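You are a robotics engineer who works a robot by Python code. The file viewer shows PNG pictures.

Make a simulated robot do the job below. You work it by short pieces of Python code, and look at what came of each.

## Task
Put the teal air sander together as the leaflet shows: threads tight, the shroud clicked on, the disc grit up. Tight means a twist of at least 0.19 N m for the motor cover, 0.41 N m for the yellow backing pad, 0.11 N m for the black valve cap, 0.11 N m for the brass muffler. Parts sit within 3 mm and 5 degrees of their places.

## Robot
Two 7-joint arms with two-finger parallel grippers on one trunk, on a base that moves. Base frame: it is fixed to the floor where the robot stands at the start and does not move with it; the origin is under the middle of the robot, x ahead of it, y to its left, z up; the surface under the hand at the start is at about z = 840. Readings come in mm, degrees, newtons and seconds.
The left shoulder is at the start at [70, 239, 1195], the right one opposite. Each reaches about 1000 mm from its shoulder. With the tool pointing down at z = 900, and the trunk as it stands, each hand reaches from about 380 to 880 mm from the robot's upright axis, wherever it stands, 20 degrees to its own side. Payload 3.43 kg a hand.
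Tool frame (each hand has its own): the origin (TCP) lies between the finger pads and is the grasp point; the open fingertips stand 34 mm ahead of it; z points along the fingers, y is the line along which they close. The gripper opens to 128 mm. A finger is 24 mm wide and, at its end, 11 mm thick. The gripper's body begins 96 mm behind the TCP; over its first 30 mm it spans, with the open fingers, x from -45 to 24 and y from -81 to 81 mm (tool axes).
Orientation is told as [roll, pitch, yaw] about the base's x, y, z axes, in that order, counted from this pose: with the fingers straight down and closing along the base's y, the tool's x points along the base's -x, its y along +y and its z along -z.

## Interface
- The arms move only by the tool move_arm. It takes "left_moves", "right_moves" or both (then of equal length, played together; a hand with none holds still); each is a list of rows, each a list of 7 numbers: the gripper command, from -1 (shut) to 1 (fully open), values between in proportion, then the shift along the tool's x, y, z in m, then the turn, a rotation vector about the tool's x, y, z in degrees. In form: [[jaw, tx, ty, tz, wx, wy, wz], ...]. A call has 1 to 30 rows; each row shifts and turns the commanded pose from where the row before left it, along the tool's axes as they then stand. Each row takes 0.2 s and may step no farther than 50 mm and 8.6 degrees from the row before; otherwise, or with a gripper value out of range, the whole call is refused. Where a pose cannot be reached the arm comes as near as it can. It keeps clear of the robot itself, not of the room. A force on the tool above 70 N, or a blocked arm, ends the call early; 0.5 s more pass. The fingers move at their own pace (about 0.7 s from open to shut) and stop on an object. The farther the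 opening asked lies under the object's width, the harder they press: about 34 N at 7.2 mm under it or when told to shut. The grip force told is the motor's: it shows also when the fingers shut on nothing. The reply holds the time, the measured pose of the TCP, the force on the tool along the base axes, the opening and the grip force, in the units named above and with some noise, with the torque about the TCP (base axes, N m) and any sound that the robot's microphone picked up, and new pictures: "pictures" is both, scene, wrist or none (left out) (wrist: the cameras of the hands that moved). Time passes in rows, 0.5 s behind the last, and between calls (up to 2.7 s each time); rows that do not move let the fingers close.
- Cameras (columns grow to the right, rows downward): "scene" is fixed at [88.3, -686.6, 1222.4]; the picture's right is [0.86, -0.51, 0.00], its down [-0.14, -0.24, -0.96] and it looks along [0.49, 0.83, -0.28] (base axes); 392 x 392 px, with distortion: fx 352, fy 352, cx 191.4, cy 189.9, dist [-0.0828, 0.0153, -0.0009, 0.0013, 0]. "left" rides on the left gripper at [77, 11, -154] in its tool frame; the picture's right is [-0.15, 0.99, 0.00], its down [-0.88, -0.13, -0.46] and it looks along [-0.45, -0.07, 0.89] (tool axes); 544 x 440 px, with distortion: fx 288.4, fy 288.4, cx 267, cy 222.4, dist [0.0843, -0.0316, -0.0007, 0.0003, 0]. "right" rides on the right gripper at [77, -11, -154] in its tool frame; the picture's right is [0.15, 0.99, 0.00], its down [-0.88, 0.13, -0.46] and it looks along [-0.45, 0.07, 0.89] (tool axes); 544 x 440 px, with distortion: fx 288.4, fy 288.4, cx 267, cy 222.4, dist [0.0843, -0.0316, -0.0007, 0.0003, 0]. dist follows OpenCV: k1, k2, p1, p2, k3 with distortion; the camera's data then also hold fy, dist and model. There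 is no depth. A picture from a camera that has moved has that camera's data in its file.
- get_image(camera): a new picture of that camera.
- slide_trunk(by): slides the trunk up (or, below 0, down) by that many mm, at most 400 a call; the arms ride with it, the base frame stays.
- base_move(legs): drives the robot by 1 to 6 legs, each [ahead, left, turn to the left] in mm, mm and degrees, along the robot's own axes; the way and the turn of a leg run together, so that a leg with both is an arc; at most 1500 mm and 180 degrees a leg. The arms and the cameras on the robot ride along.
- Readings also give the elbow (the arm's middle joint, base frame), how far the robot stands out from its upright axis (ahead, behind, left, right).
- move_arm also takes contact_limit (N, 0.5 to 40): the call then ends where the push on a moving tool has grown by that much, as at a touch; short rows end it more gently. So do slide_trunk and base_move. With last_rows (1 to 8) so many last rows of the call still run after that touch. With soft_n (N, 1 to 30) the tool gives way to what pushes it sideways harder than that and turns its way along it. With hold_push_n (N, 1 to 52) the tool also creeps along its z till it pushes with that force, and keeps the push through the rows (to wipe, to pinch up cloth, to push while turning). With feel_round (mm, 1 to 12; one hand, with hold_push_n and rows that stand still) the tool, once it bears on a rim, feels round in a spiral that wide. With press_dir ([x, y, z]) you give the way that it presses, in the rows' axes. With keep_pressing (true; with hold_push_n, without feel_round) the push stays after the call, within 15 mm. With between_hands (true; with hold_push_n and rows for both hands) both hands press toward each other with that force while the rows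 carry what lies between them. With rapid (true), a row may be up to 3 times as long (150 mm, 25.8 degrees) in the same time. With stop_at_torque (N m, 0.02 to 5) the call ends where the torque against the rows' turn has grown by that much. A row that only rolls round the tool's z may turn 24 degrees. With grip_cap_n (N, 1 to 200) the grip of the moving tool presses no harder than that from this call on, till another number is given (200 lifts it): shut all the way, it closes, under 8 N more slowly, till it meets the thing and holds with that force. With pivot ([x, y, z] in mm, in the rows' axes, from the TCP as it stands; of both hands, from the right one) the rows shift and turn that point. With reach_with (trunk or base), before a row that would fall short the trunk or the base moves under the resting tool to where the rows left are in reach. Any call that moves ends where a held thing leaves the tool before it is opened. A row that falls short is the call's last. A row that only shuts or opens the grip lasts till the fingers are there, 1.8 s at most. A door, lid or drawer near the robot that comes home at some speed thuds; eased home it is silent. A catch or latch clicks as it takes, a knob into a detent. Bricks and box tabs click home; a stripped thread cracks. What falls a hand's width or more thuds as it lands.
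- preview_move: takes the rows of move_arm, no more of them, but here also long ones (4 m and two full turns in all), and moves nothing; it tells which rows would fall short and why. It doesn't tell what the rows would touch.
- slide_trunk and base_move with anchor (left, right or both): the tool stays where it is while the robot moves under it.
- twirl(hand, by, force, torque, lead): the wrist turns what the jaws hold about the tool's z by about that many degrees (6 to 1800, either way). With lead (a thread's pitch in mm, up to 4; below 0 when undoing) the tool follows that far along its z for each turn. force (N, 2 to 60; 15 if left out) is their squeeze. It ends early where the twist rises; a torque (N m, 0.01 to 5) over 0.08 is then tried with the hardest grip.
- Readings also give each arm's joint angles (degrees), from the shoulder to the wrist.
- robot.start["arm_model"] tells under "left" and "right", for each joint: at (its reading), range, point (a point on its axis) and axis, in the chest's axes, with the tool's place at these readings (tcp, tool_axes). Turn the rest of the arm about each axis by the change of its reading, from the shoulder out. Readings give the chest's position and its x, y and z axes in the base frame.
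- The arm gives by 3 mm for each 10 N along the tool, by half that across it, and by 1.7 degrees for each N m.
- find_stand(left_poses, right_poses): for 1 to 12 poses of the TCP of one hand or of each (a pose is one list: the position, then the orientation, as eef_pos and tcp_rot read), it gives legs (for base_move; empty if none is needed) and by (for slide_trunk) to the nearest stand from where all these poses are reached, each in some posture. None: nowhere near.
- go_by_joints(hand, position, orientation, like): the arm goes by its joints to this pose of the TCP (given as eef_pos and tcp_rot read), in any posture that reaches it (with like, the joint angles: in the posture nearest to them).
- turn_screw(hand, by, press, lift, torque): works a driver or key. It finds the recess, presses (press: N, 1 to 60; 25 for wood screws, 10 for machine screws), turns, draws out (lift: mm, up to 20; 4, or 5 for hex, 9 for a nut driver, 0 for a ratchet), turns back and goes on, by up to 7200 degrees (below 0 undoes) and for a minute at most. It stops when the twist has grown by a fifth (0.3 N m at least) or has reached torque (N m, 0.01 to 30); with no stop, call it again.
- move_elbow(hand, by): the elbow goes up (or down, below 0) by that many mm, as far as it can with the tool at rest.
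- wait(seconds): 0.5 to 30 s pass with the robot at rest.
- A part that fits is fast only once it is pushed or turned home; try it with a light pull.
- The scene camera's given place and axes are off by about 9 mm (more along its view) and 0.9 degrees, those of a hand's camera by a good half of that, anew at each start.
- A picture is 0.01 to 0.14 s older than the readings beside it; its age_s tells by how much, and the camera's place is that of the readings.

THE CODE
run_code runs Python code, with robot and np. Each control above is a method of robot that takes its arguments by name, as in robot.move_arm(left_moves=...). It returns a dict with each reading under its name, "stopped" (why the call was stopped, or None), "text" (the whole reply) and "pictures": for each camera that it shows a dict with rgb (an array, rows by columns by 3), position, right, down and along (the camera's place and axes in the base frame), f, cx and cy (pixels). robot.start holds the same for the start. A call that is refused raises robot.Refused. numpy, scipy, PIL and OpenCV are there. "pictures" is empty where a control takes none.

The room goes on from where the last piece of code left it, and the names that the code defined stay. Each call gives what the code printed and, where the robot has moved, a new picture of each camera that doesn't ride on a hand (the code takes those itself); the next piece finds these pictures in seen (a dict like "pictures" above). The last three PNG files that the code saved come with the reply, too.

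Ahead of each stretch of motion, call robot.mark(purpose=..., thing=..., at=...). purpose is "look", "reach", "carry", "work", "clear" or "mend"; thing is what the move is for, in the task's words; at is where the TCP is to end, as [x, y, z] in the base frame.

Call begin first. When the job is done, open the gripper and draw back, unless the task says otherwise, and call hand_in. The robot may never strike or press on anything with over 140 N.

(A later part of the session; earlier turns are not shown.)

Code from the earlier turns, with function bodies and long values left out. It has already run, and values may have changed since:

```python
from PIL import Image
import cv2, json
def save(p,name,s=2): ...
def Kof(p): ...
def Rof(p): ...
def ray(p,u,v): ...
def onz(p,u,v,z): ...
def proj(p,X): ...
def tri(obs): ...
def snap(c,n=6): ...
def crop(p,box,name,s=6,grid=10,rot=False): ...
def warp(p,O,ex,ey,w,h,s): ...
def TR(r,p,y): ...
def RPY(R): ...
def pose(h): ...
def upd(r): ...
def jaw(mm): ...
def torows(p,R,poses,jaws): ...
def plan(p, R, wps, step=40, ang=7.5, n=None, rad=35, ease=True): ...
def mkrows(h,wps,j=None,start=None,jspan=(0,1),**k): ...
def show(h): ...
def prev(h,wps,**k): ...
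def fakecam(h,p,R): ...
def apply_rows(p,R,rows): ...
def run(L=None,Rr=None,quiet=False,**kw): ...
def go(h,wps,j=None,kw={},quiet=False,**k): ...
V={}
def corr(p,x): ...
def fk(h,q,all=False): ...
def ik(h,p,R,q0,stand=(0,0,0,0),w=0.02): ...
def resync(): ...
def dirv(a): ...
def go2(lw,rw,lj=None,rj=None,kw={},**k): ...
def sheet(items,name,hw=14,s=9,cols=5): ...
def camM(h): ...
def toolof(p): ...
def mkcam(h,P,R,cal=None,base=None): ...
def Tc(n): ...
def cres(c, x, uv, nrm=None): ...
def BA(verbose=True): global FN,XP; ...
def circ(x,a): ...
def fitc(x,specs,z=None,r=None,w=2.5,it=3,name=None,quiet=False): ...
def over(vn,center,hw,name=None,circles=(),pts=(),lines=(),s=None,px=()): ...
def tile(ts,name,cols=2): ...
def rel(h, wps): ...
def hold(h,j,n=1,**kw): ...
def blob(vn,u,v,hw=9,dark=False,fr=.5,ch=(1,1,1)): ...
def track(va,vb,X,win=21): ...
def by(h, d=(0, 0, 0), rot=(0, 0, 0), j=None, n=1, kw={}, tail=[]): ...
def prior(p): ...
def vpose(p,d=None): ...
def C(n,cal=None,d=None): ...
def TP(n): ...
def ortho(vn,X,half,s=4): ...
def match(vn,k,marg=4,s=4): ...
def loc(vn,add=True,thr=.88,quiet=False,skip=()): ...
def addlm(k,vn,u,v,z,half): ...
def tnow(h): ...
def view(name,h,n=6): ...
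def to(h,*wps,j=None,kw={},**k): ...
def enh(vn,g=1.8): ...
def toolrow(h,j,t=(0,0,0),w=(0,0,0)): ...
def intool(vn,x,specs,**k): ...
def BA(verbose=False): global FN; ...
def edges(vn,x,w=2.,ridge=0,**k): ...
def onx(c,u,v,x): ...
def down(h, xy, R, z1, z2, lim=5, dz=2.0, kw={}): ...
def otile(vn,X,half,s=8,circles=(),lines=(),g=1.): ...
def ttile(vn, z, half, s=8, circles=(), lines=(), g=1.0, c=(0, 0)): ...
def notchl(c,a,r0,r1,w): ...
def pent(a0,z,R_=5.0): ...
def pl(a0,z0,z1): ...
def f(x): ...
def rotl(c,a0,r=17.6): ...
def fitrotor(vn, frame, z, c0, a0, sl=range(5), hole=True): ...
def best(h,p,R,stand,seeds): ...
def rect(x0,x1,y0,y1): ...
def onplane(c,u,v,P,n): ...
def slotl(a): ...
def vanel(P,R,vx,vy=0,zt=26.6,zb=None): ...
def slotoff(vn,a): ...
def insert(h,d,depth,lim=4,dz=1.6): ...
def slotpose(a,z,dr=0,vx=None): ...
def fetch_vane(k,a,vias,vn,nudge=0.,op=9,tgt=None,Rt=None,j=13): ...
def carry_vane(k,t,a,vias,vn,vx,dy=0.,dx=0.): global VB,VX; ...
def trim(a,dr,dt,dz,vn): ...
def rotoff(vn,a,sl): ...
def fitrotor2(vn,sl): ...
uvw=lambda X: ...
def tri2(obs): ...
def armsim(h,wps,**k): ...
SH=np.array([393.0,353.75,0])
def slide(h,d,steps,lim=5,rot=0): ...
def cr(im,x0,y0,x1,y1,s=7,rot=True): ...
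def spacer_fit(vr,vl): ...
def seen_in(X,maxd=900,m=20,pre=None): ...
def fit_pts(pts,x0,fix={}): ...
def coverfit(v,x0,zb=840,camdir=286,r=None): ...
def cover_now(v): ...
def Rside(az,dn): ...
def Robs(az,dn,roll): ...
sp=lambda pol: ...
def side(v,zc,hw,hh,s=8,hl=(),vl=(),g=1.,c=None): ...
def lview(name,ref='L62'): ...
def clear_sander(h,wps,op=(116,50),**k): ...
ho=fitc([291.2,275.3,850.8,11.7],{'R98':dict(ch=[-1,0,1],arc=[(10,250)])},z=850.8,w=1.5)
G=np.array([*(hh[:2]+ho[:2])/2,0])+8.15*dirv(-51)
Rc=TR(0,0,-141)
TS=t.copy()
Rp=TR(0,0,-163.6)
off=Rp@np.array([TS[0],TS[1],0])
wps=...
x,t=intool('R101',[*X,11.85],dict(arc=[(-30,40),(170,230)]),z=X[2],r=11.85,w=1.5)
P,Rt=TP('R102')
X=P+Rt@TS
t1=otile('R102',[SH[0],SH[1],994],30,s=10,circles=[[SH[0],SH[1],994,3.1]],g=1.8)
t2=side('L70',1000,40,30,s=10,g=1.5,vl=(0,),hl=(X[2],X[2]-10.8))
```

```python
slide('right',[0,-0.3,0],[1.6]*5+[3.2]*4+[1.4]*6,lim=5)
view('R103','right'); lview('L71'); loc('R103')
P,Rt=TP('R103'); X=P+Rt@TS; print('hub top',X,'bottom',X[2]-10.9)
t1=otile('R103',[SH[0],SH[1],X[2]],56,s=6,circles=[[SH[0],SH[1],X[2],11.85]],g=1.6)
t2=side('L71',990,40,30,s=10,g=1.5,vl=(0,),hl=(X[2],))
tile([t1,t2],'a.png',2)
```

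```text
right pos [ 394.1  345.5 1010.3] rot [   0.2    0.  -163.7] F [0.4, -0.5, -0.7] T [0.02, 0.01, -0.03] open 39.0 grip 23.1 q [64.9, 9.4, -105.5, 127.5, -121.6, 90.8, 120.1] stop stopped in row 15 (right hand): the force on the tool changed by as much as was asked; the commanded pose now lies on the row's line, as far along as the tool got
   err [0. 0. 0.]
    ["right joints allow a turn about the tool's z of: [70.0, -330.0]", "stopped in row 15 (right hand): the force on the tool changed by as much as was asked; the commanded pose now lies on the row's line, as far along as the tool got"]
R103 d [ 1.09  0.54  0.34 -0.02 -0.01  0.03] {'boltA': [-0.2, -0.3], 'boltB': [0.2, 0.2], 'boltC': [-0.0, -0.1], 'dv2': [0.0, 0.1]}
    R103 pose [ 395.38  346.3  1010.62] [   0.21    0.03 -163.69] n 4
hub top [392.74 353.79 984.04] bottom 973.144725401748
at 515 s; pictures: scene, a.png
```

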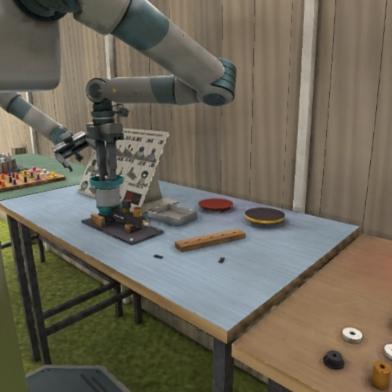

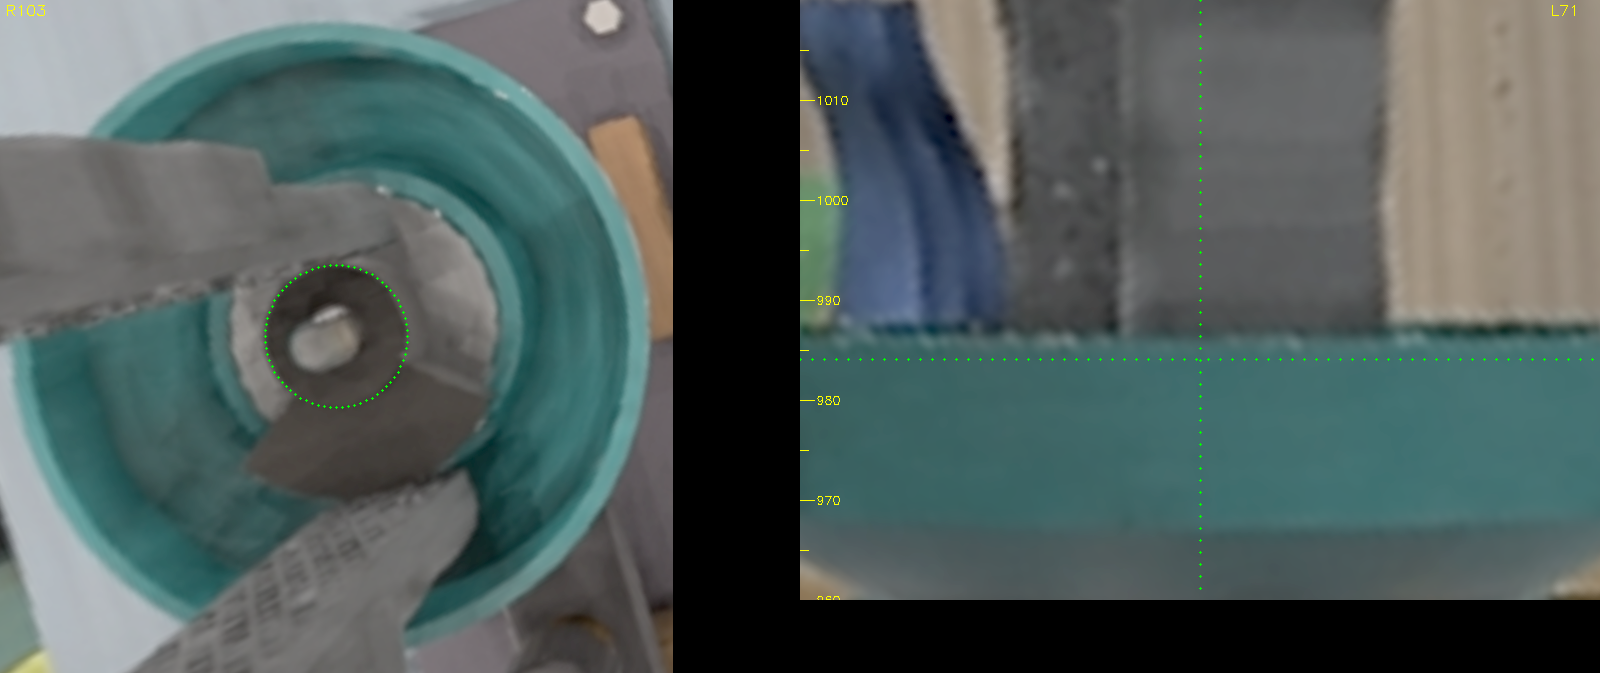

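```python
print([(a,c) for a,b,c in seen_in([810,102,862],maxd=620,m=0)])
print([(a,c) for a,b,c in seen_in([757,309,858],maxd=480,m=0)])
pad=fitc([810,102,865,60],{'R68':dict(ch=[0,.3,1],n=72),'R2':dict(ch=[0,.3,1],n=72),'L46':dict(ch=[0,.3,1],n=72,arc=[(-100,20)])},w=3,it=4)
ts=[over(v,pad[:3],hw,s=s,circles=[pad]) for v,hw,s in(('R68',75,4),('R2',36,8),('L46',42,7))]
tile(ts,'a.png',3)
tile([side('L46',858,75,30,s=6,c=pad[:3],g=1.3),side('L10',858,75,30,s=6,c=pad[:3],g=1.3)],'b.png',2)
```

```text
[('L0', 555), ('R0', 561), ('L4', 596), ('L5', 595), ('L6', 595), ('L7', 596), ('L8', 596), ('L9', 595), ('L10', 595), ('L11', 595), ('R16', 201), ('L12', 595), ('L13', 595), ('L14', 595), ('L15', 595), ('L16', 596), ('L17', 595), ('L18', 595), ('L19', 596), ('L20', 595), ('L21', 596), ('L22', 596), ('L23', 596), ('L24', 596), ('L25', 596), ('L26', 596), ('L27', 596), ('L28', 596), ('L29', 596), ('L37', 595), ('L38', 596), ('L39', 596), ('LR50', 595), ('LR51', 596), ('L40', 596), ('LR54', 596), ('LR55', 596), ('LR58', 596), ('LR59', 596), ('LR62', 595), ('LR63', 596), ('R67', 422), ('LR67', 596), ('R68', 307), ('L41', 597), ('L42', 597), ('L43', 597), ('L44', 597), ('L45', 596), ('L46', 596), ('L47', 596), ('L48', 596), ('L49', 596), ('L50', 596), ('L51', 596), ('L52', 596), ('L53', 596)]
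[('L4', 465), ('L5', 464), ('L6', 464), ('L7', 465), ('L8', 465), ('L9', 465), ('L10', 464), ('L11', 464), ('L12', 464), ('L13', 464), ('L14', 464), ('L15', 464), ('L16', 465), ('L17', 464), ('L18', 464), ('L19', 465), ('L20', 464), ('L21', 465), ('R33', 406), ('L22', 465), ('R34', 363), ('L23', 465), ('L24', 465), ('R36', 372), ('L25', 465), ('R39', 402), ('L26', 465), ('R40', 397), ('L27', 465), ('L28', 465), ('R42', 398), ('L29', 465), ('L37', 463), ('L38', 464), ('L39', 464), ('LR50', 464), ('LR51', 464), ('L40', 465), ('LR54', 465), ('LR55', 465), ('LR58', 464), ('LR59', 465), ('LR62', 464), ('LR63', 465), ('R67', 353), ('LR67', 465), ('R68', 238), ('L41', 465), ('L42', 465), ('L43', 465), ('L44', 465), ('R77', 426), ('L45', 465), ('R81', 427), ('L46', 465), ('R82', 423), ('L47', 464), ('L48', 464), ('L49', 465), ('R88', 428), ('L50', 464), ('R89', 425), ('L51', 464), ('L52', 464), ('L53', 465)]
 [815.24 103.99 864.13  62.74] rms {'R68': (62, 0.11), 'R2': (70, 0.28), 'L46': (5, 0.82)}
at 515 s; pictures: a.png, b.png
```

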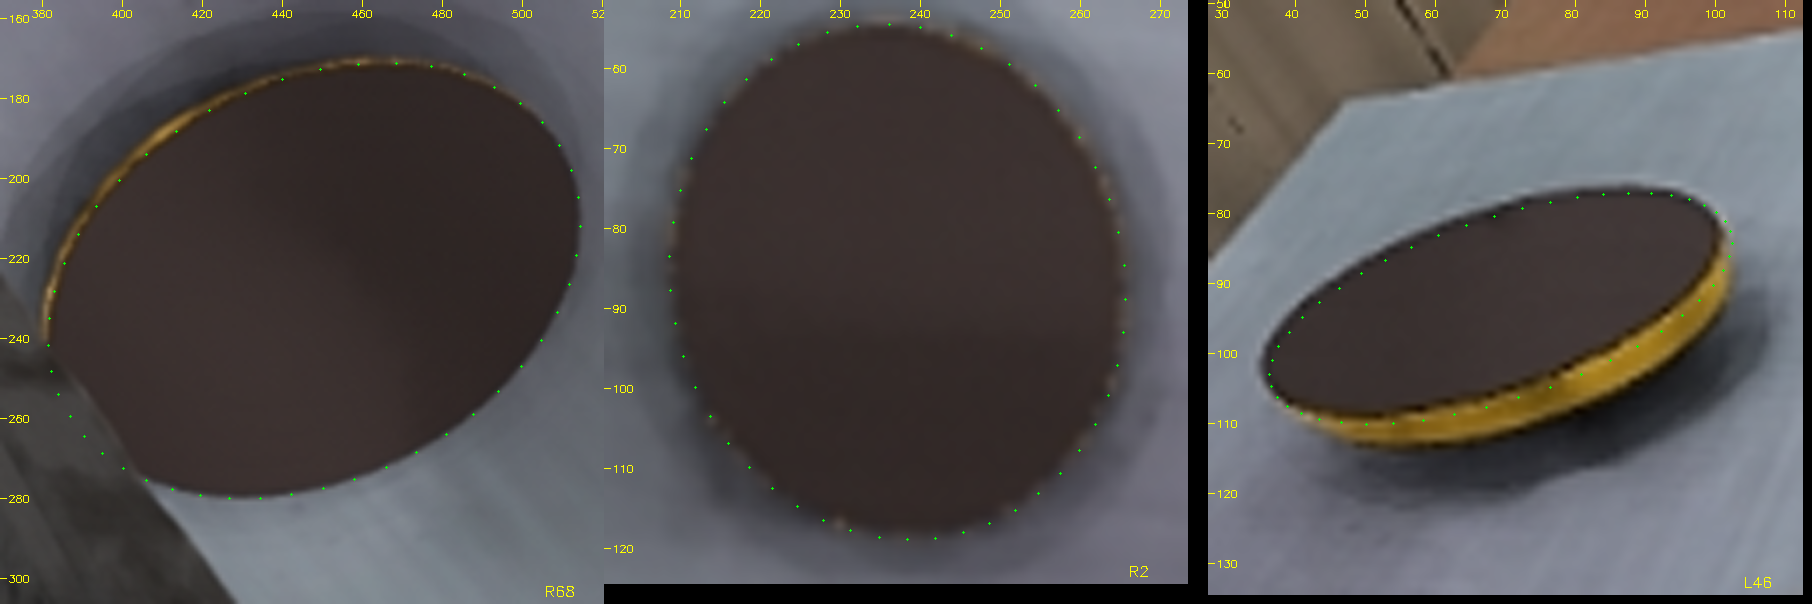

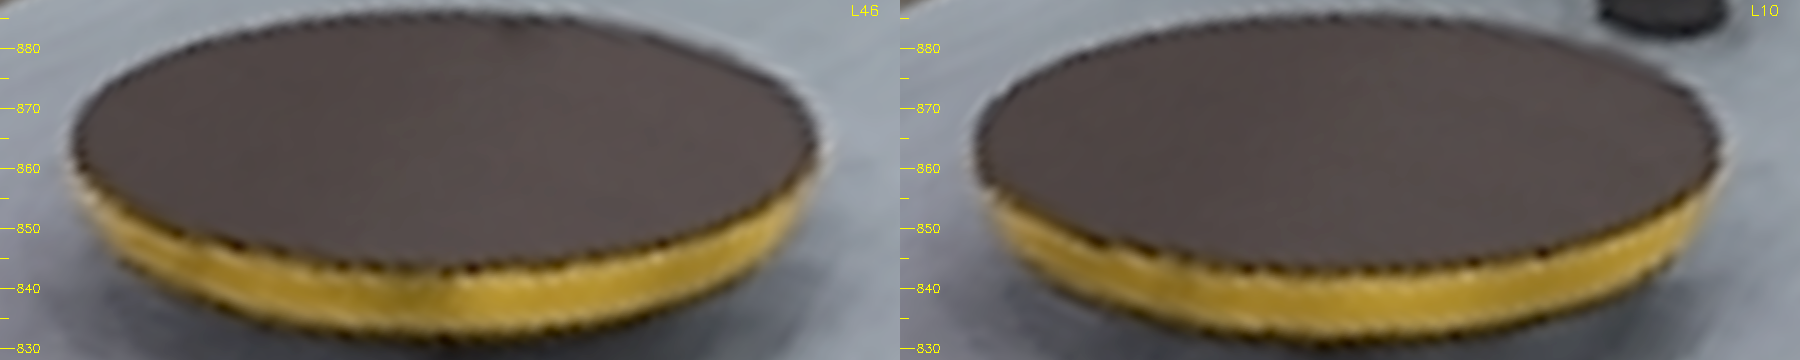

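```python
Rd=TR(0,0,-70)
p0=tnow('right')[0]
wps=[([p0[0],p0[1],1050],Rp),([600,215,1020],TR(0,0,-115)),([808,108,945],TR(0,0,-72)),([815.2,104,910],Rd)]
txt=robot.preview_move(right_moves=mkrows('right',wps,rad=15))['text']; print(txt)
armsim('right',wps,rad=15)
if 'every row is in reach' in txt:
    robot.mark(purpose='clear',thing='counterweight',at=[p0[0],p0[1],1050])
    hold('right',jaw(46))
    view('R104','right'); loc('R104',quiet=True)
    robot.mark(purpose='reach',thing='backing pad',at=[815.2,104,890])
    to('right',*wps,j=1,rad=15,jspan=(.25,.9))
    view('R105','right'); loc('R105'); lview('L72')
    Image.fromarray(cv2.resize(V['R105']['rgb'],None,fx=2,fy=2,interpolation=cv2.INTER_CUBIC)).save('a.png')
    tile([otile('R104',[SH[0],SH[1],983],40,s=8,circles=[[SH[0],SH[1],983,11.85]],g=1.6),side('L72',980,60,40,s=8,g=1.4)],'b.png',2)
```

```text
every row is in reach
[ 395.  346. 1032.] [  66.    8. -104.  129. -119.   92.  121.] 0.0 [ 625.   98. 1271.] forearm axis to leaflet 288 hand to leaflet 176 max u 580
[ 411.  336. 1048.] [  69.   11. -103.  130. -116.   91.  116.] 0.0 [ 636.   83. 1291.] forearm axis to leaflet 295 hand to leaflet 175 max u 595
[ 442.  316. 1043.] [  71.   15. -104.  130. -116.   88.  105.] 0.0 [ 646.   48. 1308.] forearm axis to leaflet 288 hand to leaflet 156 max u 621
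[ 472.  297. 1039.] [  73.   20. -106.  129. -116.   84.   93.] 0.0 [ 651.   14. 1323.] forearm axis to leaflet 274 hand to leaflet 142 max u 645
[ 503.  277. 1034.] [  75.   24. -107.  128. -115.   80.   80.] 0.0 [ 654.  -17. 1340.] forearm axis to leaflet 263 hand to leaflet 129 max u 667
[ 534.  258. 1030.] [  77.   28. -109.  126. -114.   77.   67.] 0.0 [ 653.  -46. 1354.] forearm axis to leaflet 256 hand to leaflet 121 max u 688
[ 564.  238. 1025.] [  79.   32. -110.  123. -113.   74.   55.] 0.0 [ 651.  -71. 1367.] forearm axis to leaflet 255 hand to leaflet 117 max u 707
[ 595.  218. 1021.] [  80.   35. -112.  120. -111.   71.   41.] 0.0 [ 647.  -93. 1377.] forearm axis to leaflet 259 hand to leaflet 120 max u 725
[ 627.  201. 1010.] [  81.   37. -113.  115. -110.   68.   28.] 0.0 [ 643. -108. 1382.] forearm axis to leaflet 263 hand to leaflet 124 max u 743
[660. 184. 998.] [  81.   38. -114.  110. -108.   65.   15.] 0.0 [ 640. -118. 1384.] forearm axis to leaflet 271 hand to leaflet 134 max u 768
[693. 167. 987.] [  81.   39. -115.  104. -106.   63.    1.] 0.0 [ 637. -124. 1384.] forearm axis to leaflet 284 hand to leaflet 151 max u 796
[725. 150. 975.] [  81.   40. -115.   98. -103.   61.  -13.] 0.0 [ 636. -127. 1381.] forearm axis to leaflet 301 hand to leaflet 172 max u 823
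[758. 134. 963.] [  80.   40. -115.   91. -100.   59.  -27.] 0.0 [ 635. -127. 1376.] forearm axis to leaflet 322 hand to leaflet 198 max u 849
[791. 117. 951.] [  78.   39. -114.   84.  -96.   58.  -41.] 0.0 [ 635. -122. 1368.] forearm axis to leaflet 347 hand to leaflet 227 max u 874
[812. 106. 927.] [  76.   37. -114.   76.  -94.   56.  -51.] 0.0 [ 635. -112. 1351.] forearm axis to leaflet 360 hand to leaflet 249 max u 893
[815. 104. 910.] [  74.   36. -114.   73.  -94.   55.  -54.] 0.0 [ 635. -105. 1341.] forearm axis to leaflet 361 hand to leaflet 254 max u 896
right pos [ 394.2  345.5 1010. ] rot [   0.3    0.  -163.7] F [0.5, 0.4, 0.4] T [-0.02, 0.01, 0.0] open 46.2 grip 0.1 q [64.8, 9.4, -105.5, 127.4, -121.5, 90.8, 120.0] stop None
   err [ 0.1  0.  -0.3]
    ["right joints allow a turn about the tool's z of: [70.0, -330.0]"]
    ["right joints allow a turn about the tool's z of: [230.0, -110.0]"]
right pos [813.4 102.9 910.6] rot [  0.2   0.3 -69.9] F [-0.9, 0.8, 0.1] T [0.0, 0.0, -0.05] open 128.2 grip 0.1 q [75.0, 37.1, -114.0, 74.2, -93.7, 54.5, -54.3] stop None
   miss [-1.77 -1.    0.36]
    R105 pose [813.43 103.   910.36] [  0.26   0.25 -69.94] n 0
at 520 s; pictures: scene, a.png, b.png
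```

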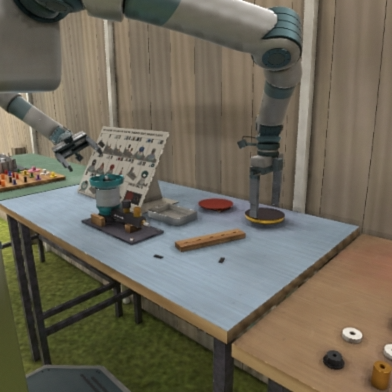

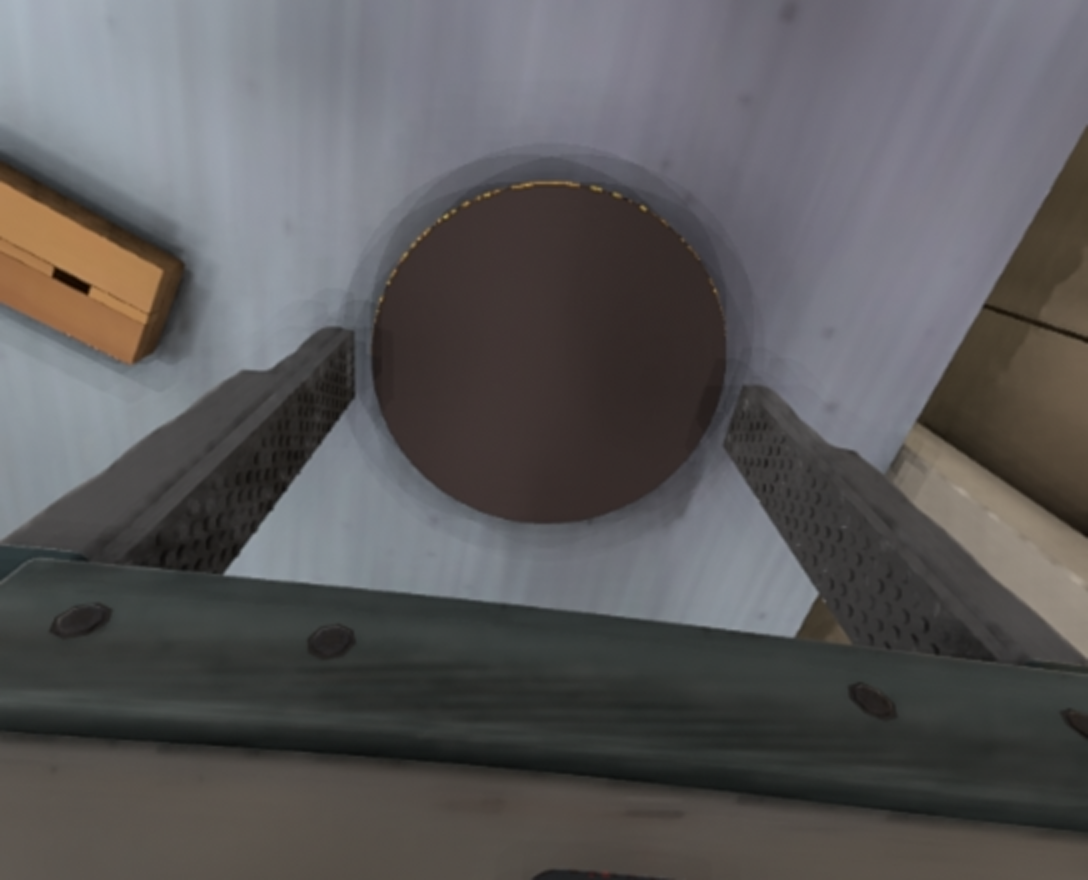

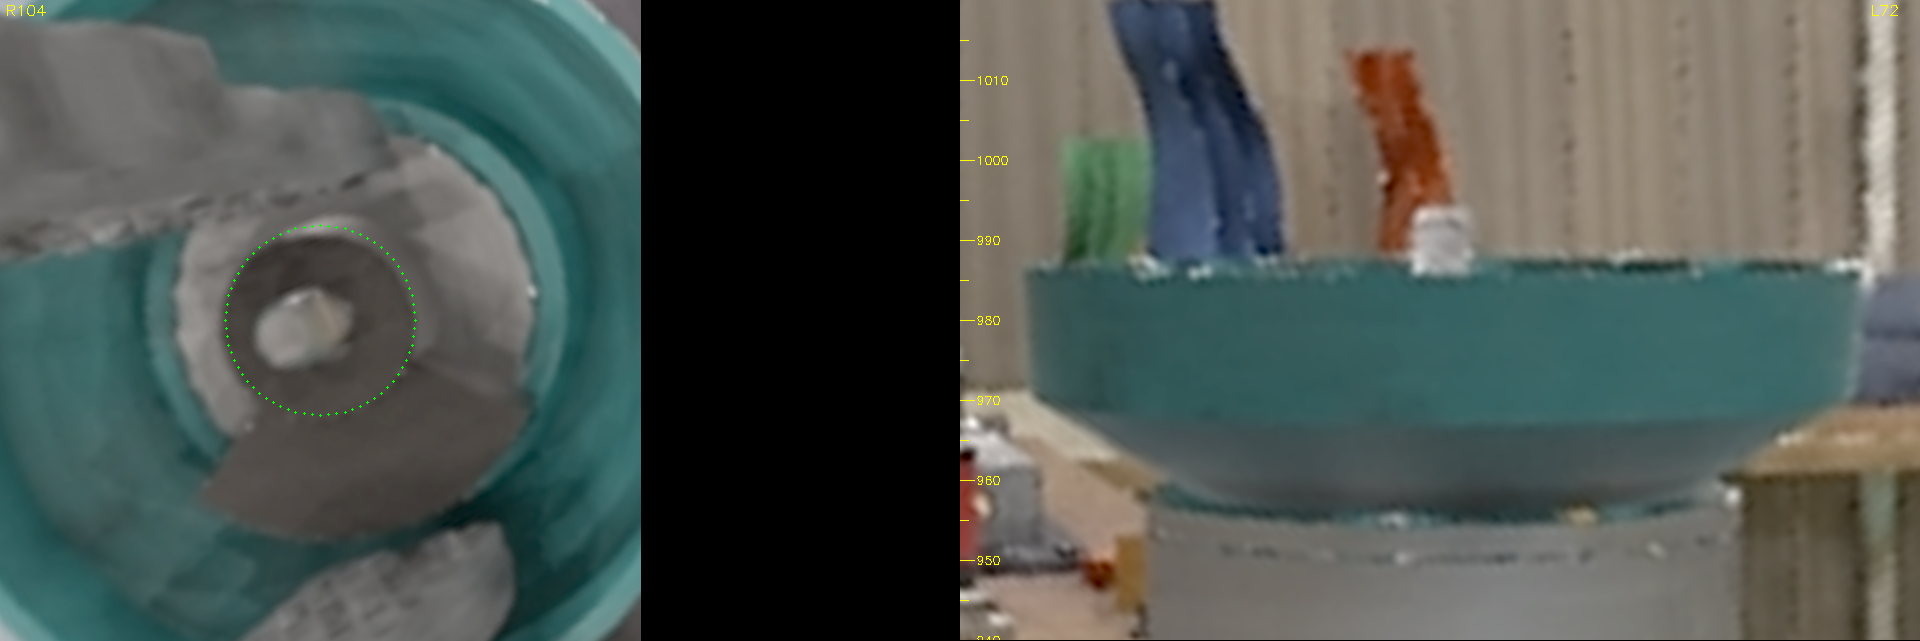

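```python
spec=lambda **k:dict(ch=[1,.6,0],n=96,**k)
pad=fitc([815.2,104,865.5,62.5],{'R105':spec(),'R68':spec(),'R91':spec(arc=[(150,260)]),'R85':spec(arc=[(90,190)]),'L46':spec(),'L10':spec(),'R2':spec()},w=3,it=4)
for z in(864,865,866,867):
    x,t=intool('R105',[*pad[:2],z,62.5],spec(),z=z,w=2.5,it=4); print(x,t)
x,t=intool('R105',[*pad[:2],pad[2],62.5],spec(),z=pad[2],w=2.5,it=4)
t1=ttile('R105',t[2],75,s=6,circles=[[t[0],t[1],x[3]]],lines=[[[-12,-64.1],[12,-64.1]],[[-12,63.9],[12,63.9]]],g=1.6)
t2=ttile('R105',34.3,75,s=6,lines=[[[-12,-64.1],[12,-64.1]],[[-12,63.9],[12,63.9]]],g=1.6)
tile([t1,t2],'a.png',2)
```

```text
[814.06 104.91 866.4   62.81] rms {'R105': (60, 0.43), 'R68': (78, 0.31), 'R91': (20, 0.37), 'R85': (24, 0.3), 'L46': (96, 0.31), 'L10': (96, 0.19), 'R2': (79, 0.5)}
[814.26 103.19 864.    63.01] [-0.31  0.64 46.36]
[814.06 103.5  865.    62.69] [ 0.06  0.56 45.36]
[813.86 103.81 866.    62.37] [ 0.42  0.48 44.36]
[813.66 104.12 867.    62.05] [ 0.78  0.4  43.37]
at 520 s; pictures: a.png
```

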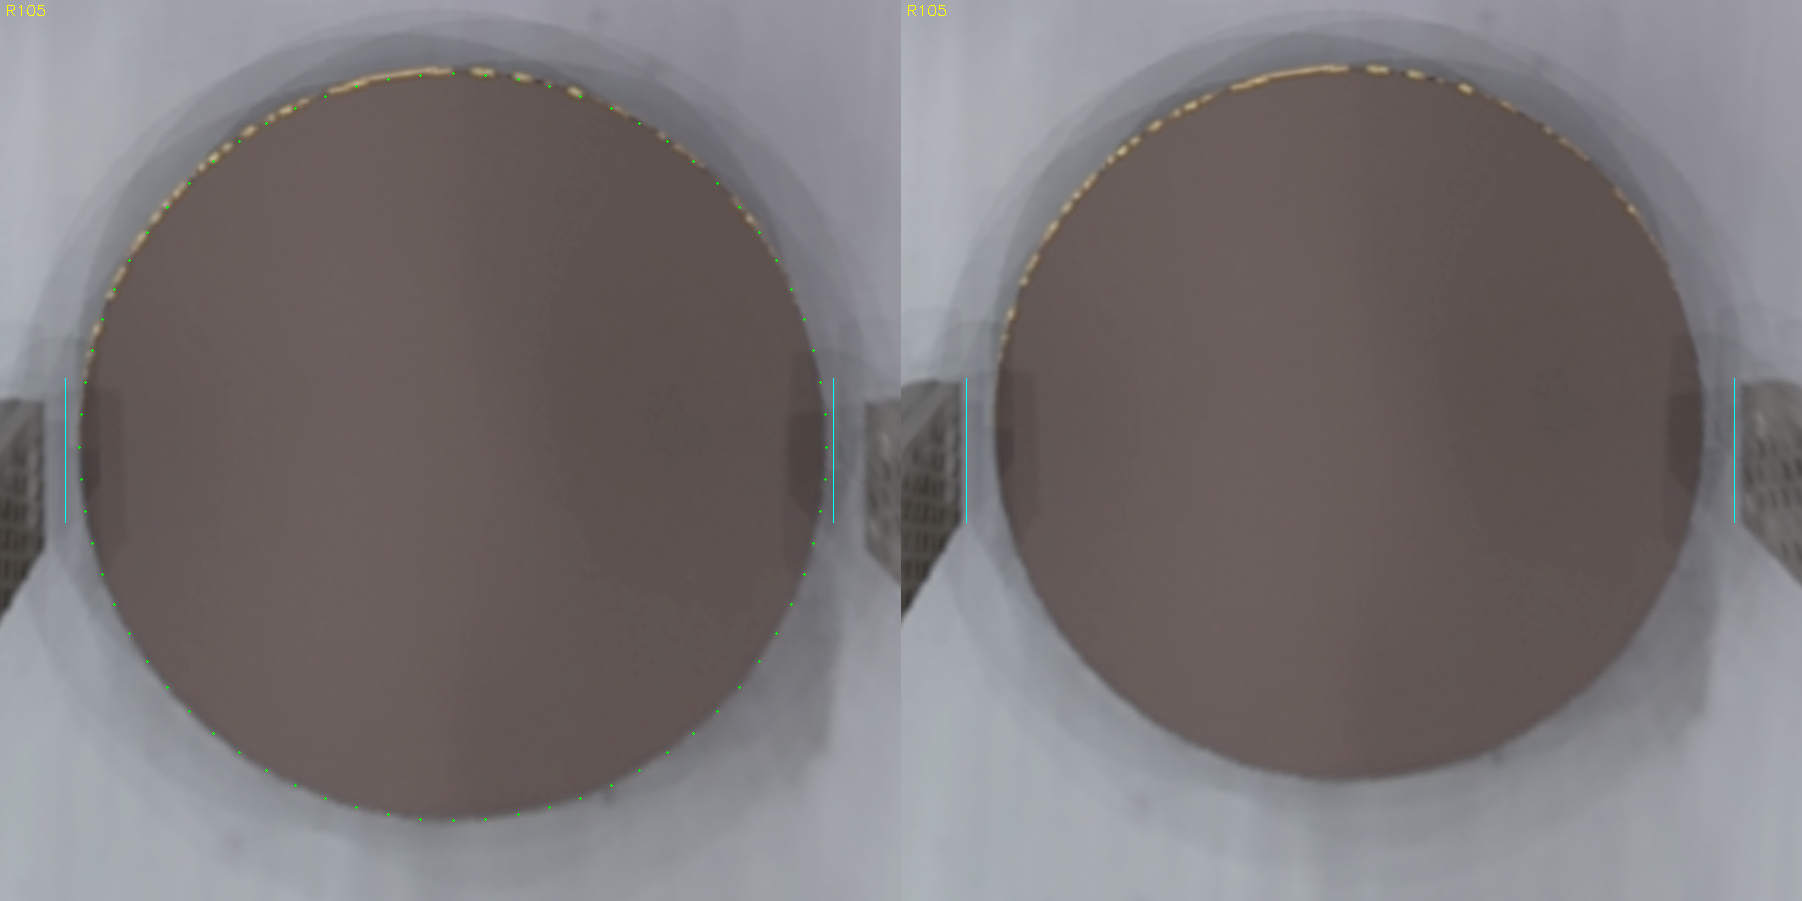

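```python
P,Rt=TP('R105'); x,t=intool('R105',[*pad[:2],866,62.5],spec(),z=866,w=2.5,it=4)
to('right',([x[0],x[1],903.5],Rd),kw=dict(contact_limit=3))
view('R106','right'); P,Rt=TP('R106'); print(P,RPY(Rt))
x,t=intool('R106',[*pad[:2],866,62.4],spec(),r=62.4,w=2.5,it=4); print(x,t)
t1=ttile('R106',t[2],75,s=6,circles=[[t[0],t[1],x[3]]],lines=[[[-12,-64.1],[12,-64.1]],[[-12,63.9],[12,63.9]]],g=1.6)
Image.fromarray(t1).save('a.png')
```

```text
["right joints allow a turn about the tool's z of: [230.0, -110.0]"]
right pos [815.2 105.4 903.1] rot [ -0.3   0.  -70. ] F [1.2, 0.5, -0.1] T [-0.01, -0.02, 0.03] open 128.2 grip 0.0 q [74.4, 36.2, -114.0, 72.7, -93.4, 54.7, -54.7] stop None
   miss [ 0.98  2.   -0.12]
[814.85 105.81 903.38] [ -0.21  -0.08 -69.99]
[814.83 104.49 865.34  62.4 ] [-1.18 -0.33 38.04]
at 521 s; pictures: scene, a.png
```

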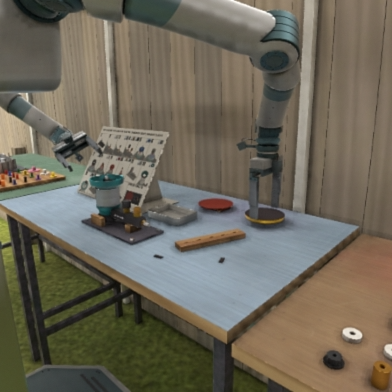

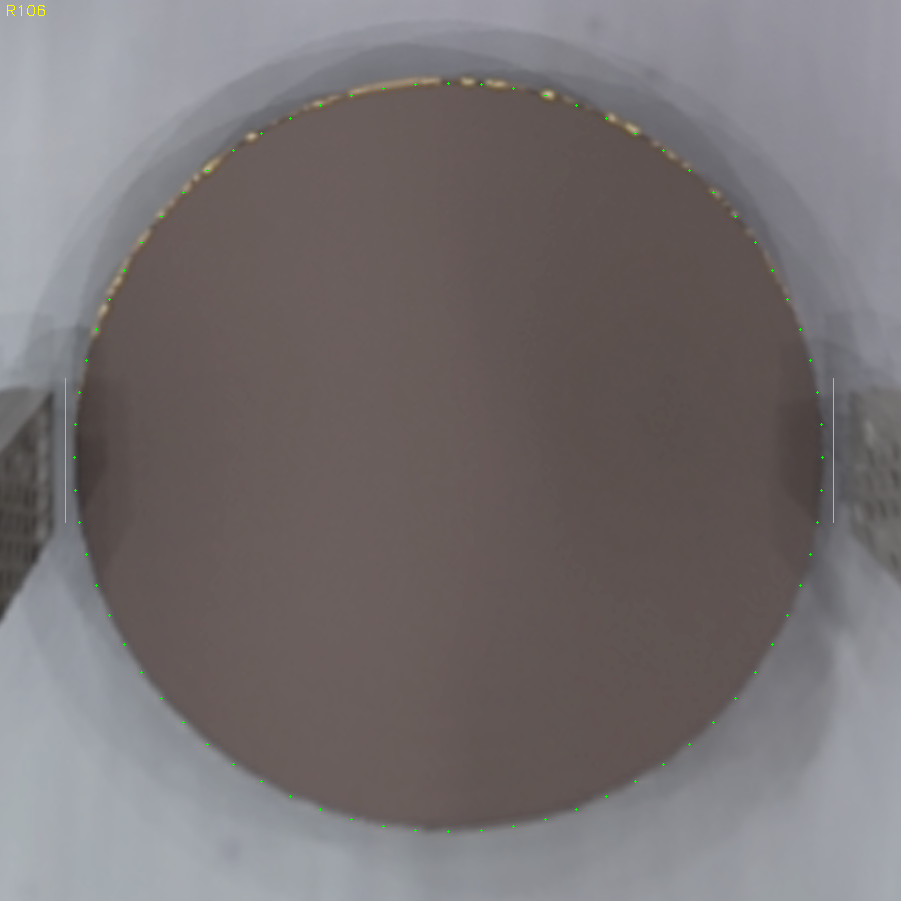

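```python
d=Rt@np.array([-1.0,-0.15,0]); d[2]=0
slide('right',d,[1.6]*4+[2.2]*3,lim=3)
view('R107','right'); P,Rt=TP('R107'); print(P,RPY(Rt))
x,t=intool('R107',[*pad[:2],865.6,62.4],spec(arc=[(40,180),(220,360)]),r=62.4,w=2.5,it=4); print(x,t)
t1=ttile('R107',t[2],75,s=6,circles=[[t[0],t[1],x[3]]],lines=[[[-12,-64.1],[12,-64.1]],[[-12,63.9],[12,63.9]]],g=1.6)
Image.fromarray(t1).save('a.png')
```

```text
right pos [815.7 105.5 891.9] rot [ -0.2   0.  -70. ] F [-0.5, -0.2, -0.2] T [0.0, 0.01, -0.01] open 128.2 grip 0.1 q [73.0, 35.4, -113.8, 70.6, -93.3, 53.9, -55.7] stop None
   err [1.24 2.43 1.78]
    ["right joints allow a turn about the tool's z of: [230.0, -110.0]"]
[815.38 105.19 891.47] [ -0.16  -0.02 -69.99]
[814.32 104.8  866.38  62.4 ] [ 0.01 -1.06 25.1 ]
at 523 s; pictures: scene, a.png
```

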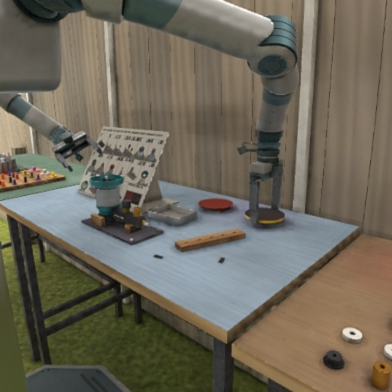

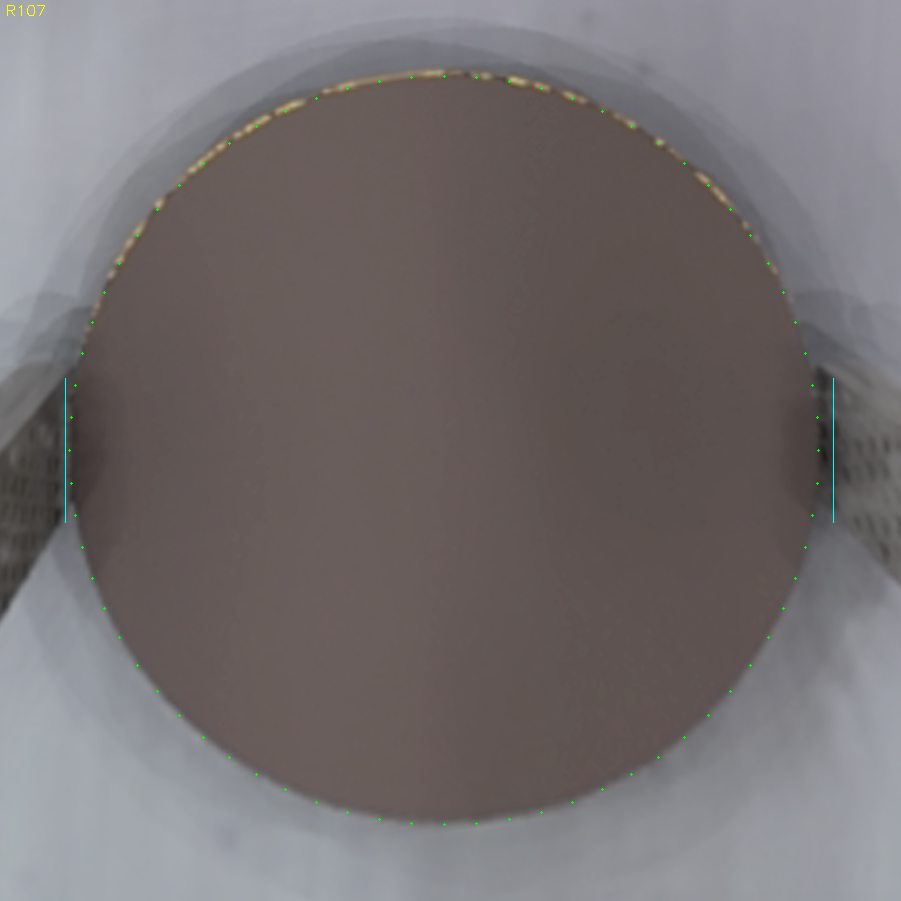

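```python
run(Rr=[toolrow('right',1,(0,-1.0,0.8)),[-1,0,0,0,0,0,0]],grip_cap_n=28)
view('R108','right'); P,Rt=TP('R108'); print(P,RPY(Rt))
x,t=intool('R108',[*pad[:2],865.8,62.4],spec(arc=[(40,180),(220,360)]),r=62.4,w=2.5,it=4); print(x,t); TS=t.copy()
t1=ttile('R108',t[2],75,s=6,circles=[[t[0],t[1],x[3]]],g=1.6)
Image.fromarray(t1).save('a.png')
Rq=TR(0,0,-70)
wps=[([812,106,940],Rd),([600,200,1050],Rd),([400,349,1075],Rq),([SH[0],SH[1],1056],Rq)]
prev('right',wps,rad=30); armsim('right',wps,rad=30)
```

```text
right pos [815.  104.2 891.2] rot [ -0.2   0.  -70. ] F [0.1, -0.3, 0.4] T [-0.04, 0.01, 0.01] open 123.5 grip 25.5 q [73.0, 35.5, -113.8, 70.8, -93.4, 53.8, -55.6] stop None
   err [1.49 1.47 1.87]
    ["right joints allow a turn about the tool's z of: [230.0, -110.0]"]
[814.49 104.46 890.8 ] [ -0.17  -0.09 -70.02]
[814.48 104.4  866.01  62.4 ] [-0.02  0.04 24.79]
16 rows
every row is in reach
[813. 104. 911.] [  75.   36. -114.   74.  -94.   55.  -53.] 0.0 [ 635. -107. 1341.] forearm axis to leaflet 360 hand to leaflet 252 max u 894
[802. 110. 942.] [  78.   38. -115.   81.  -95.   57.  -49.] 0.0 [ 636. -119. 1362.] forearm axis to leaflet 355 hand to leaflet 241 max u 886
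[773. 123. 960.] [  80.   40. -116.   89.  -98.   58.  -42.] 0.0 [ 635. -128. 1376.] forearm axis to leaflet 336 hand to leaflet 218 max u 861
[741. 138. 977.] [  82.   40. -116.   96. -101.   60.  -35.] 0.0 [ 635. -133. 1387.] forearm axis to leaflet 318 hand to leaflet 196 max u 834
[709. 152. 993.] [  83.   41. -116.  103. -103.   62.  -28.] 0.0 [ 636. -134. 1394.] forearm axis to leaflet 303 hand to leaflet 174 max u 807
[ 677.  166. 1010.] [  84.   40. -116.  110. -105.   64.  -22.] 0.0 [ 637. -132. 1400.] forearm axis to leaflet 294 hand to leaflet 158 max u 780
[ 645.  180. 1027.] [  85.   40. -115.  115. -106.   66.  -15.] 0.0 [ 640. -126. 1406.] forearm axis to leaflet 289 hand to leaflet 151 max u 754
[ 613.  194. 1043.] [  86.   38. -115.  121. -107.   69.   -9.] 0.0 [ 644. -116. 1410.] forearm axis to leaflet 288 hand to leaflet 153 max u 727
[ 582.  213. 1052.] [  86.   35. -114.  125. -108.   71.   -2.] 0.0 [ 651.  -95. 1409.] forearm axis to leaflet 285 hand to leaflet 157 max u 702
[ 551.  236. 1056.] [  85.   31. -113.  127. -110.   73.    5.] 0.0 [ 658.  -65. 1403.] forearm axis to leaflet 280 hand to leaflet 145 max u 679
[ 520.  259. 1060.] [  84.   27. -112.  130. -110.   75.   12.] 0.0 [ 663.  -31. 1395.] forearm axis to leaflet 281 hand to leaflet 136 max u 656
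[ 490.  282. 1064.] [  83.   21. -111.  131. -111.   77.   18.] 0.0 [ 666.    7. 1387.] forearm axis to leaflet 287 hand to leaflet 138 max u 632
[ 459.  305. 1068.] [  82.   16. -110.  132. -111.   79.   24.] 0.0 [ 664.   48. 1379.] forearm axis to leaflet 298 hand to leaflet 149 max u 609
[ 428.  328. 1071.] [  81.   10. -109.  132. -110.   81.   29.] 0.0 [ 659.   90. 1372.] forearm axis to leaflet 310 hand to leaflet 168 max u 586
[ 399.  349. 1071.] [  80.    5. -108.  131. -110.   83.   34.] 0.0 [ 649.  128. 1362.] forearm axis to leaflet 311 hand to leaflet 186 max u 564
[ 393.  354. 1056.] [  78.    4. -110.  130. -112.   82.   34.] 0.0 [ 645.  135. 1349.] forearm axis to leaflet 302 hand to leaflet 182 max u 559
at 524 s; pictures: scene, a.png
```

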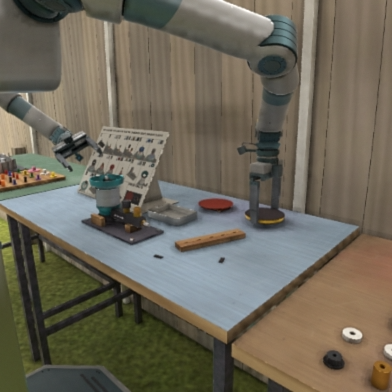

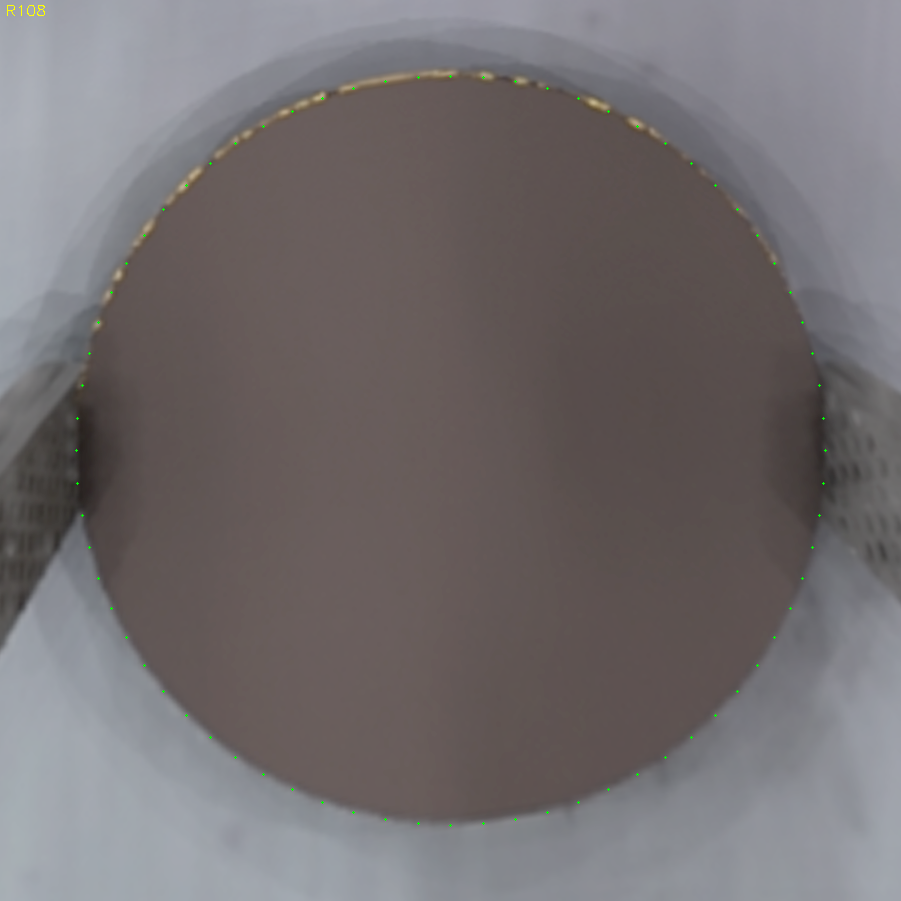

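```python
Rq=TR(0,0,100)
wps=[([812,106,940],TR(0,0,-66)),([600,200,1055],TR(0,0,15)),([400,349,1075],TR(0,0,98)),([SH[0],SH[1],1054],Rq)]
txt=robot.preview_move(right_moves=mkrows('right',wps,rad=30))['text']; print(txt)
if 'every row is in reach' in txt:
    robot.mark(purpose='carry',thing='backing pad',at=[SH[0],SH[1],1040])
    to('right',*wps,rad=30)
    view('R109','right'); loc('R109'); lview('L73')
    P,Rt=TP('R109'); X=P+Rt@TS; print('from grip',X)
    Image.fromarray(cv2.resize(V['R109']['rgb'],None,fx=2,fy=2,interpolation=cv2.INTER_CUBIC)).save('a.png')
    Image.fromarray(side('L73',1005,82,36,s=9,g=1.4,vl=(0,),hl=(X[2],X[2]-26))).save('b.png')
```

```text
every row is in reach
    ["right joints allow a turn about the tool's z of: [320.0, -60.0]"]
right pos [ 392.4  352.6 1054.4] rot [  0.2  -0.1 100.3] F [0.2, -0.1, -1.6] T [-0.02, -0.01, 0.01] open 123.5 grip 25.7 q [90.3, -0.9, -121.6, 130.3, -111.6, 66.0, -129.5] stop None
   miss [-0.84 -1.26  0.41]
    R109 pose [ 392.16  352.49 1054.41] [  0.24  -0.14 100.25] n 0
from grip [ 392.    352.55 1029.62]
at 529 s; pictures: scene, a.png, b.png
```

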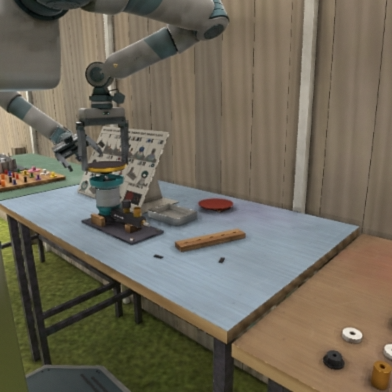

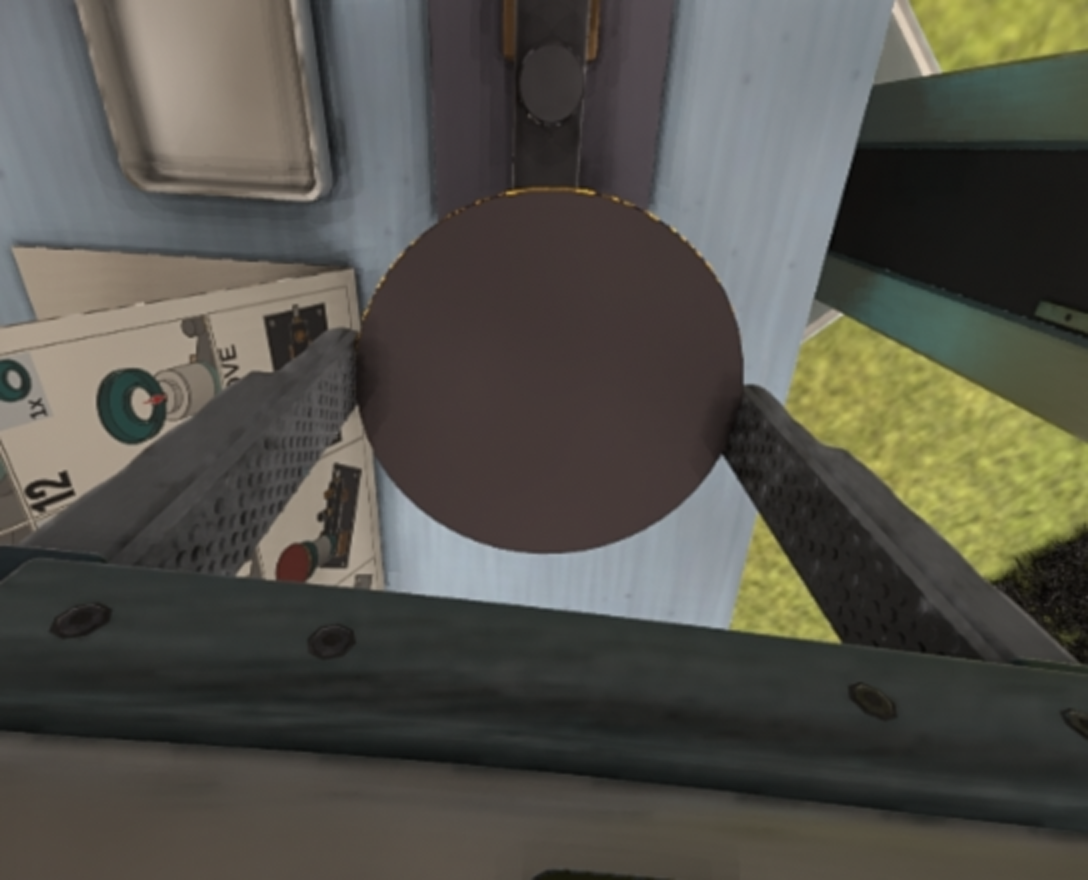

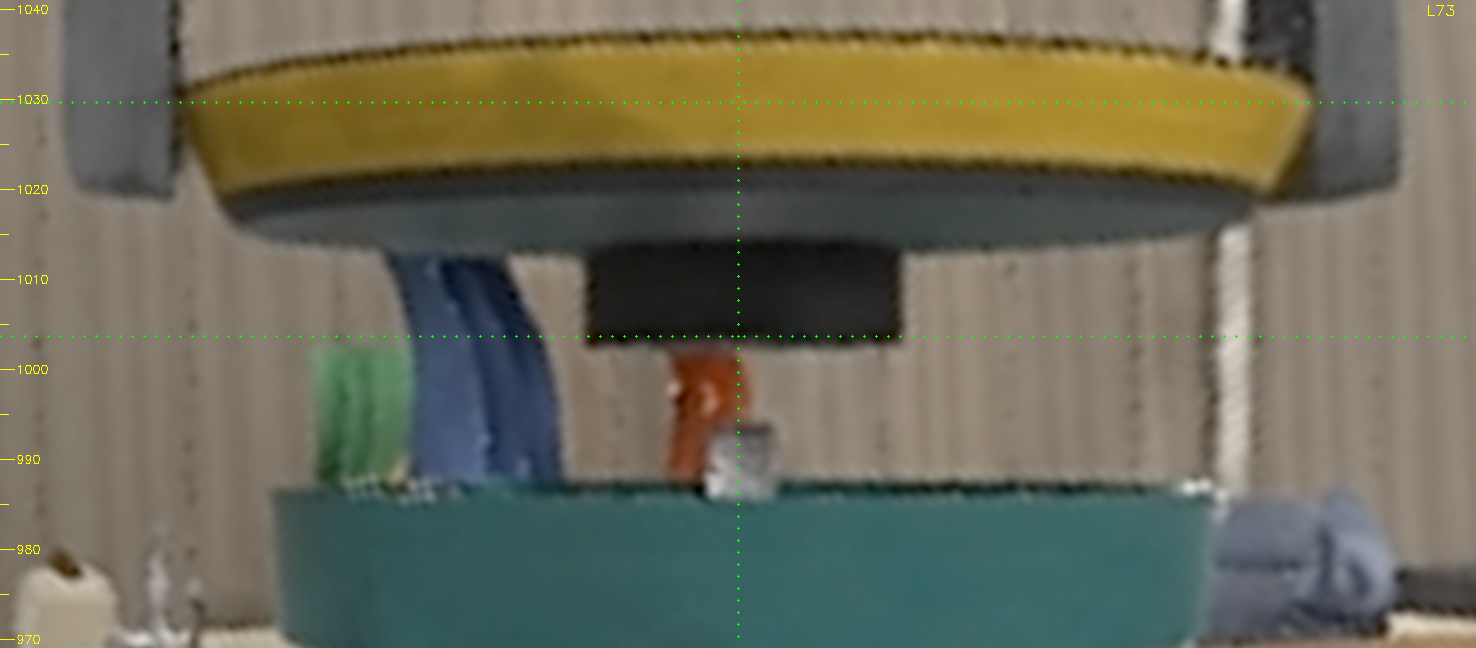

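```python
cT=XP['capT']; print(cT,XP.get('trc'))
for k in('capT','trc'):
    print(k,match('R109',k))
ts=[otile(v,cT,24,s=8,g=1.8) for v in('R109','R101','R77','L57')]
ts+=[otile(v,[487,322,866],24,s=8,g=1.3) for v in('R109','R101','R77','L57')]
ts+=[otile(v,[502,380,842],24,s=8,g=1.3) for v in('R109','R101','R77','R81')]
tile(ts,'a.png',4)
```

```text
[419.24 261.64 930.3 ] [520.16 344.96 859.93]
capT (None, 0)
trc ((np.float64(161.14656371897763), np.float64(98.86372432851647)), np.float32(0.68238896))
at 529 s; pictures: a.png
```

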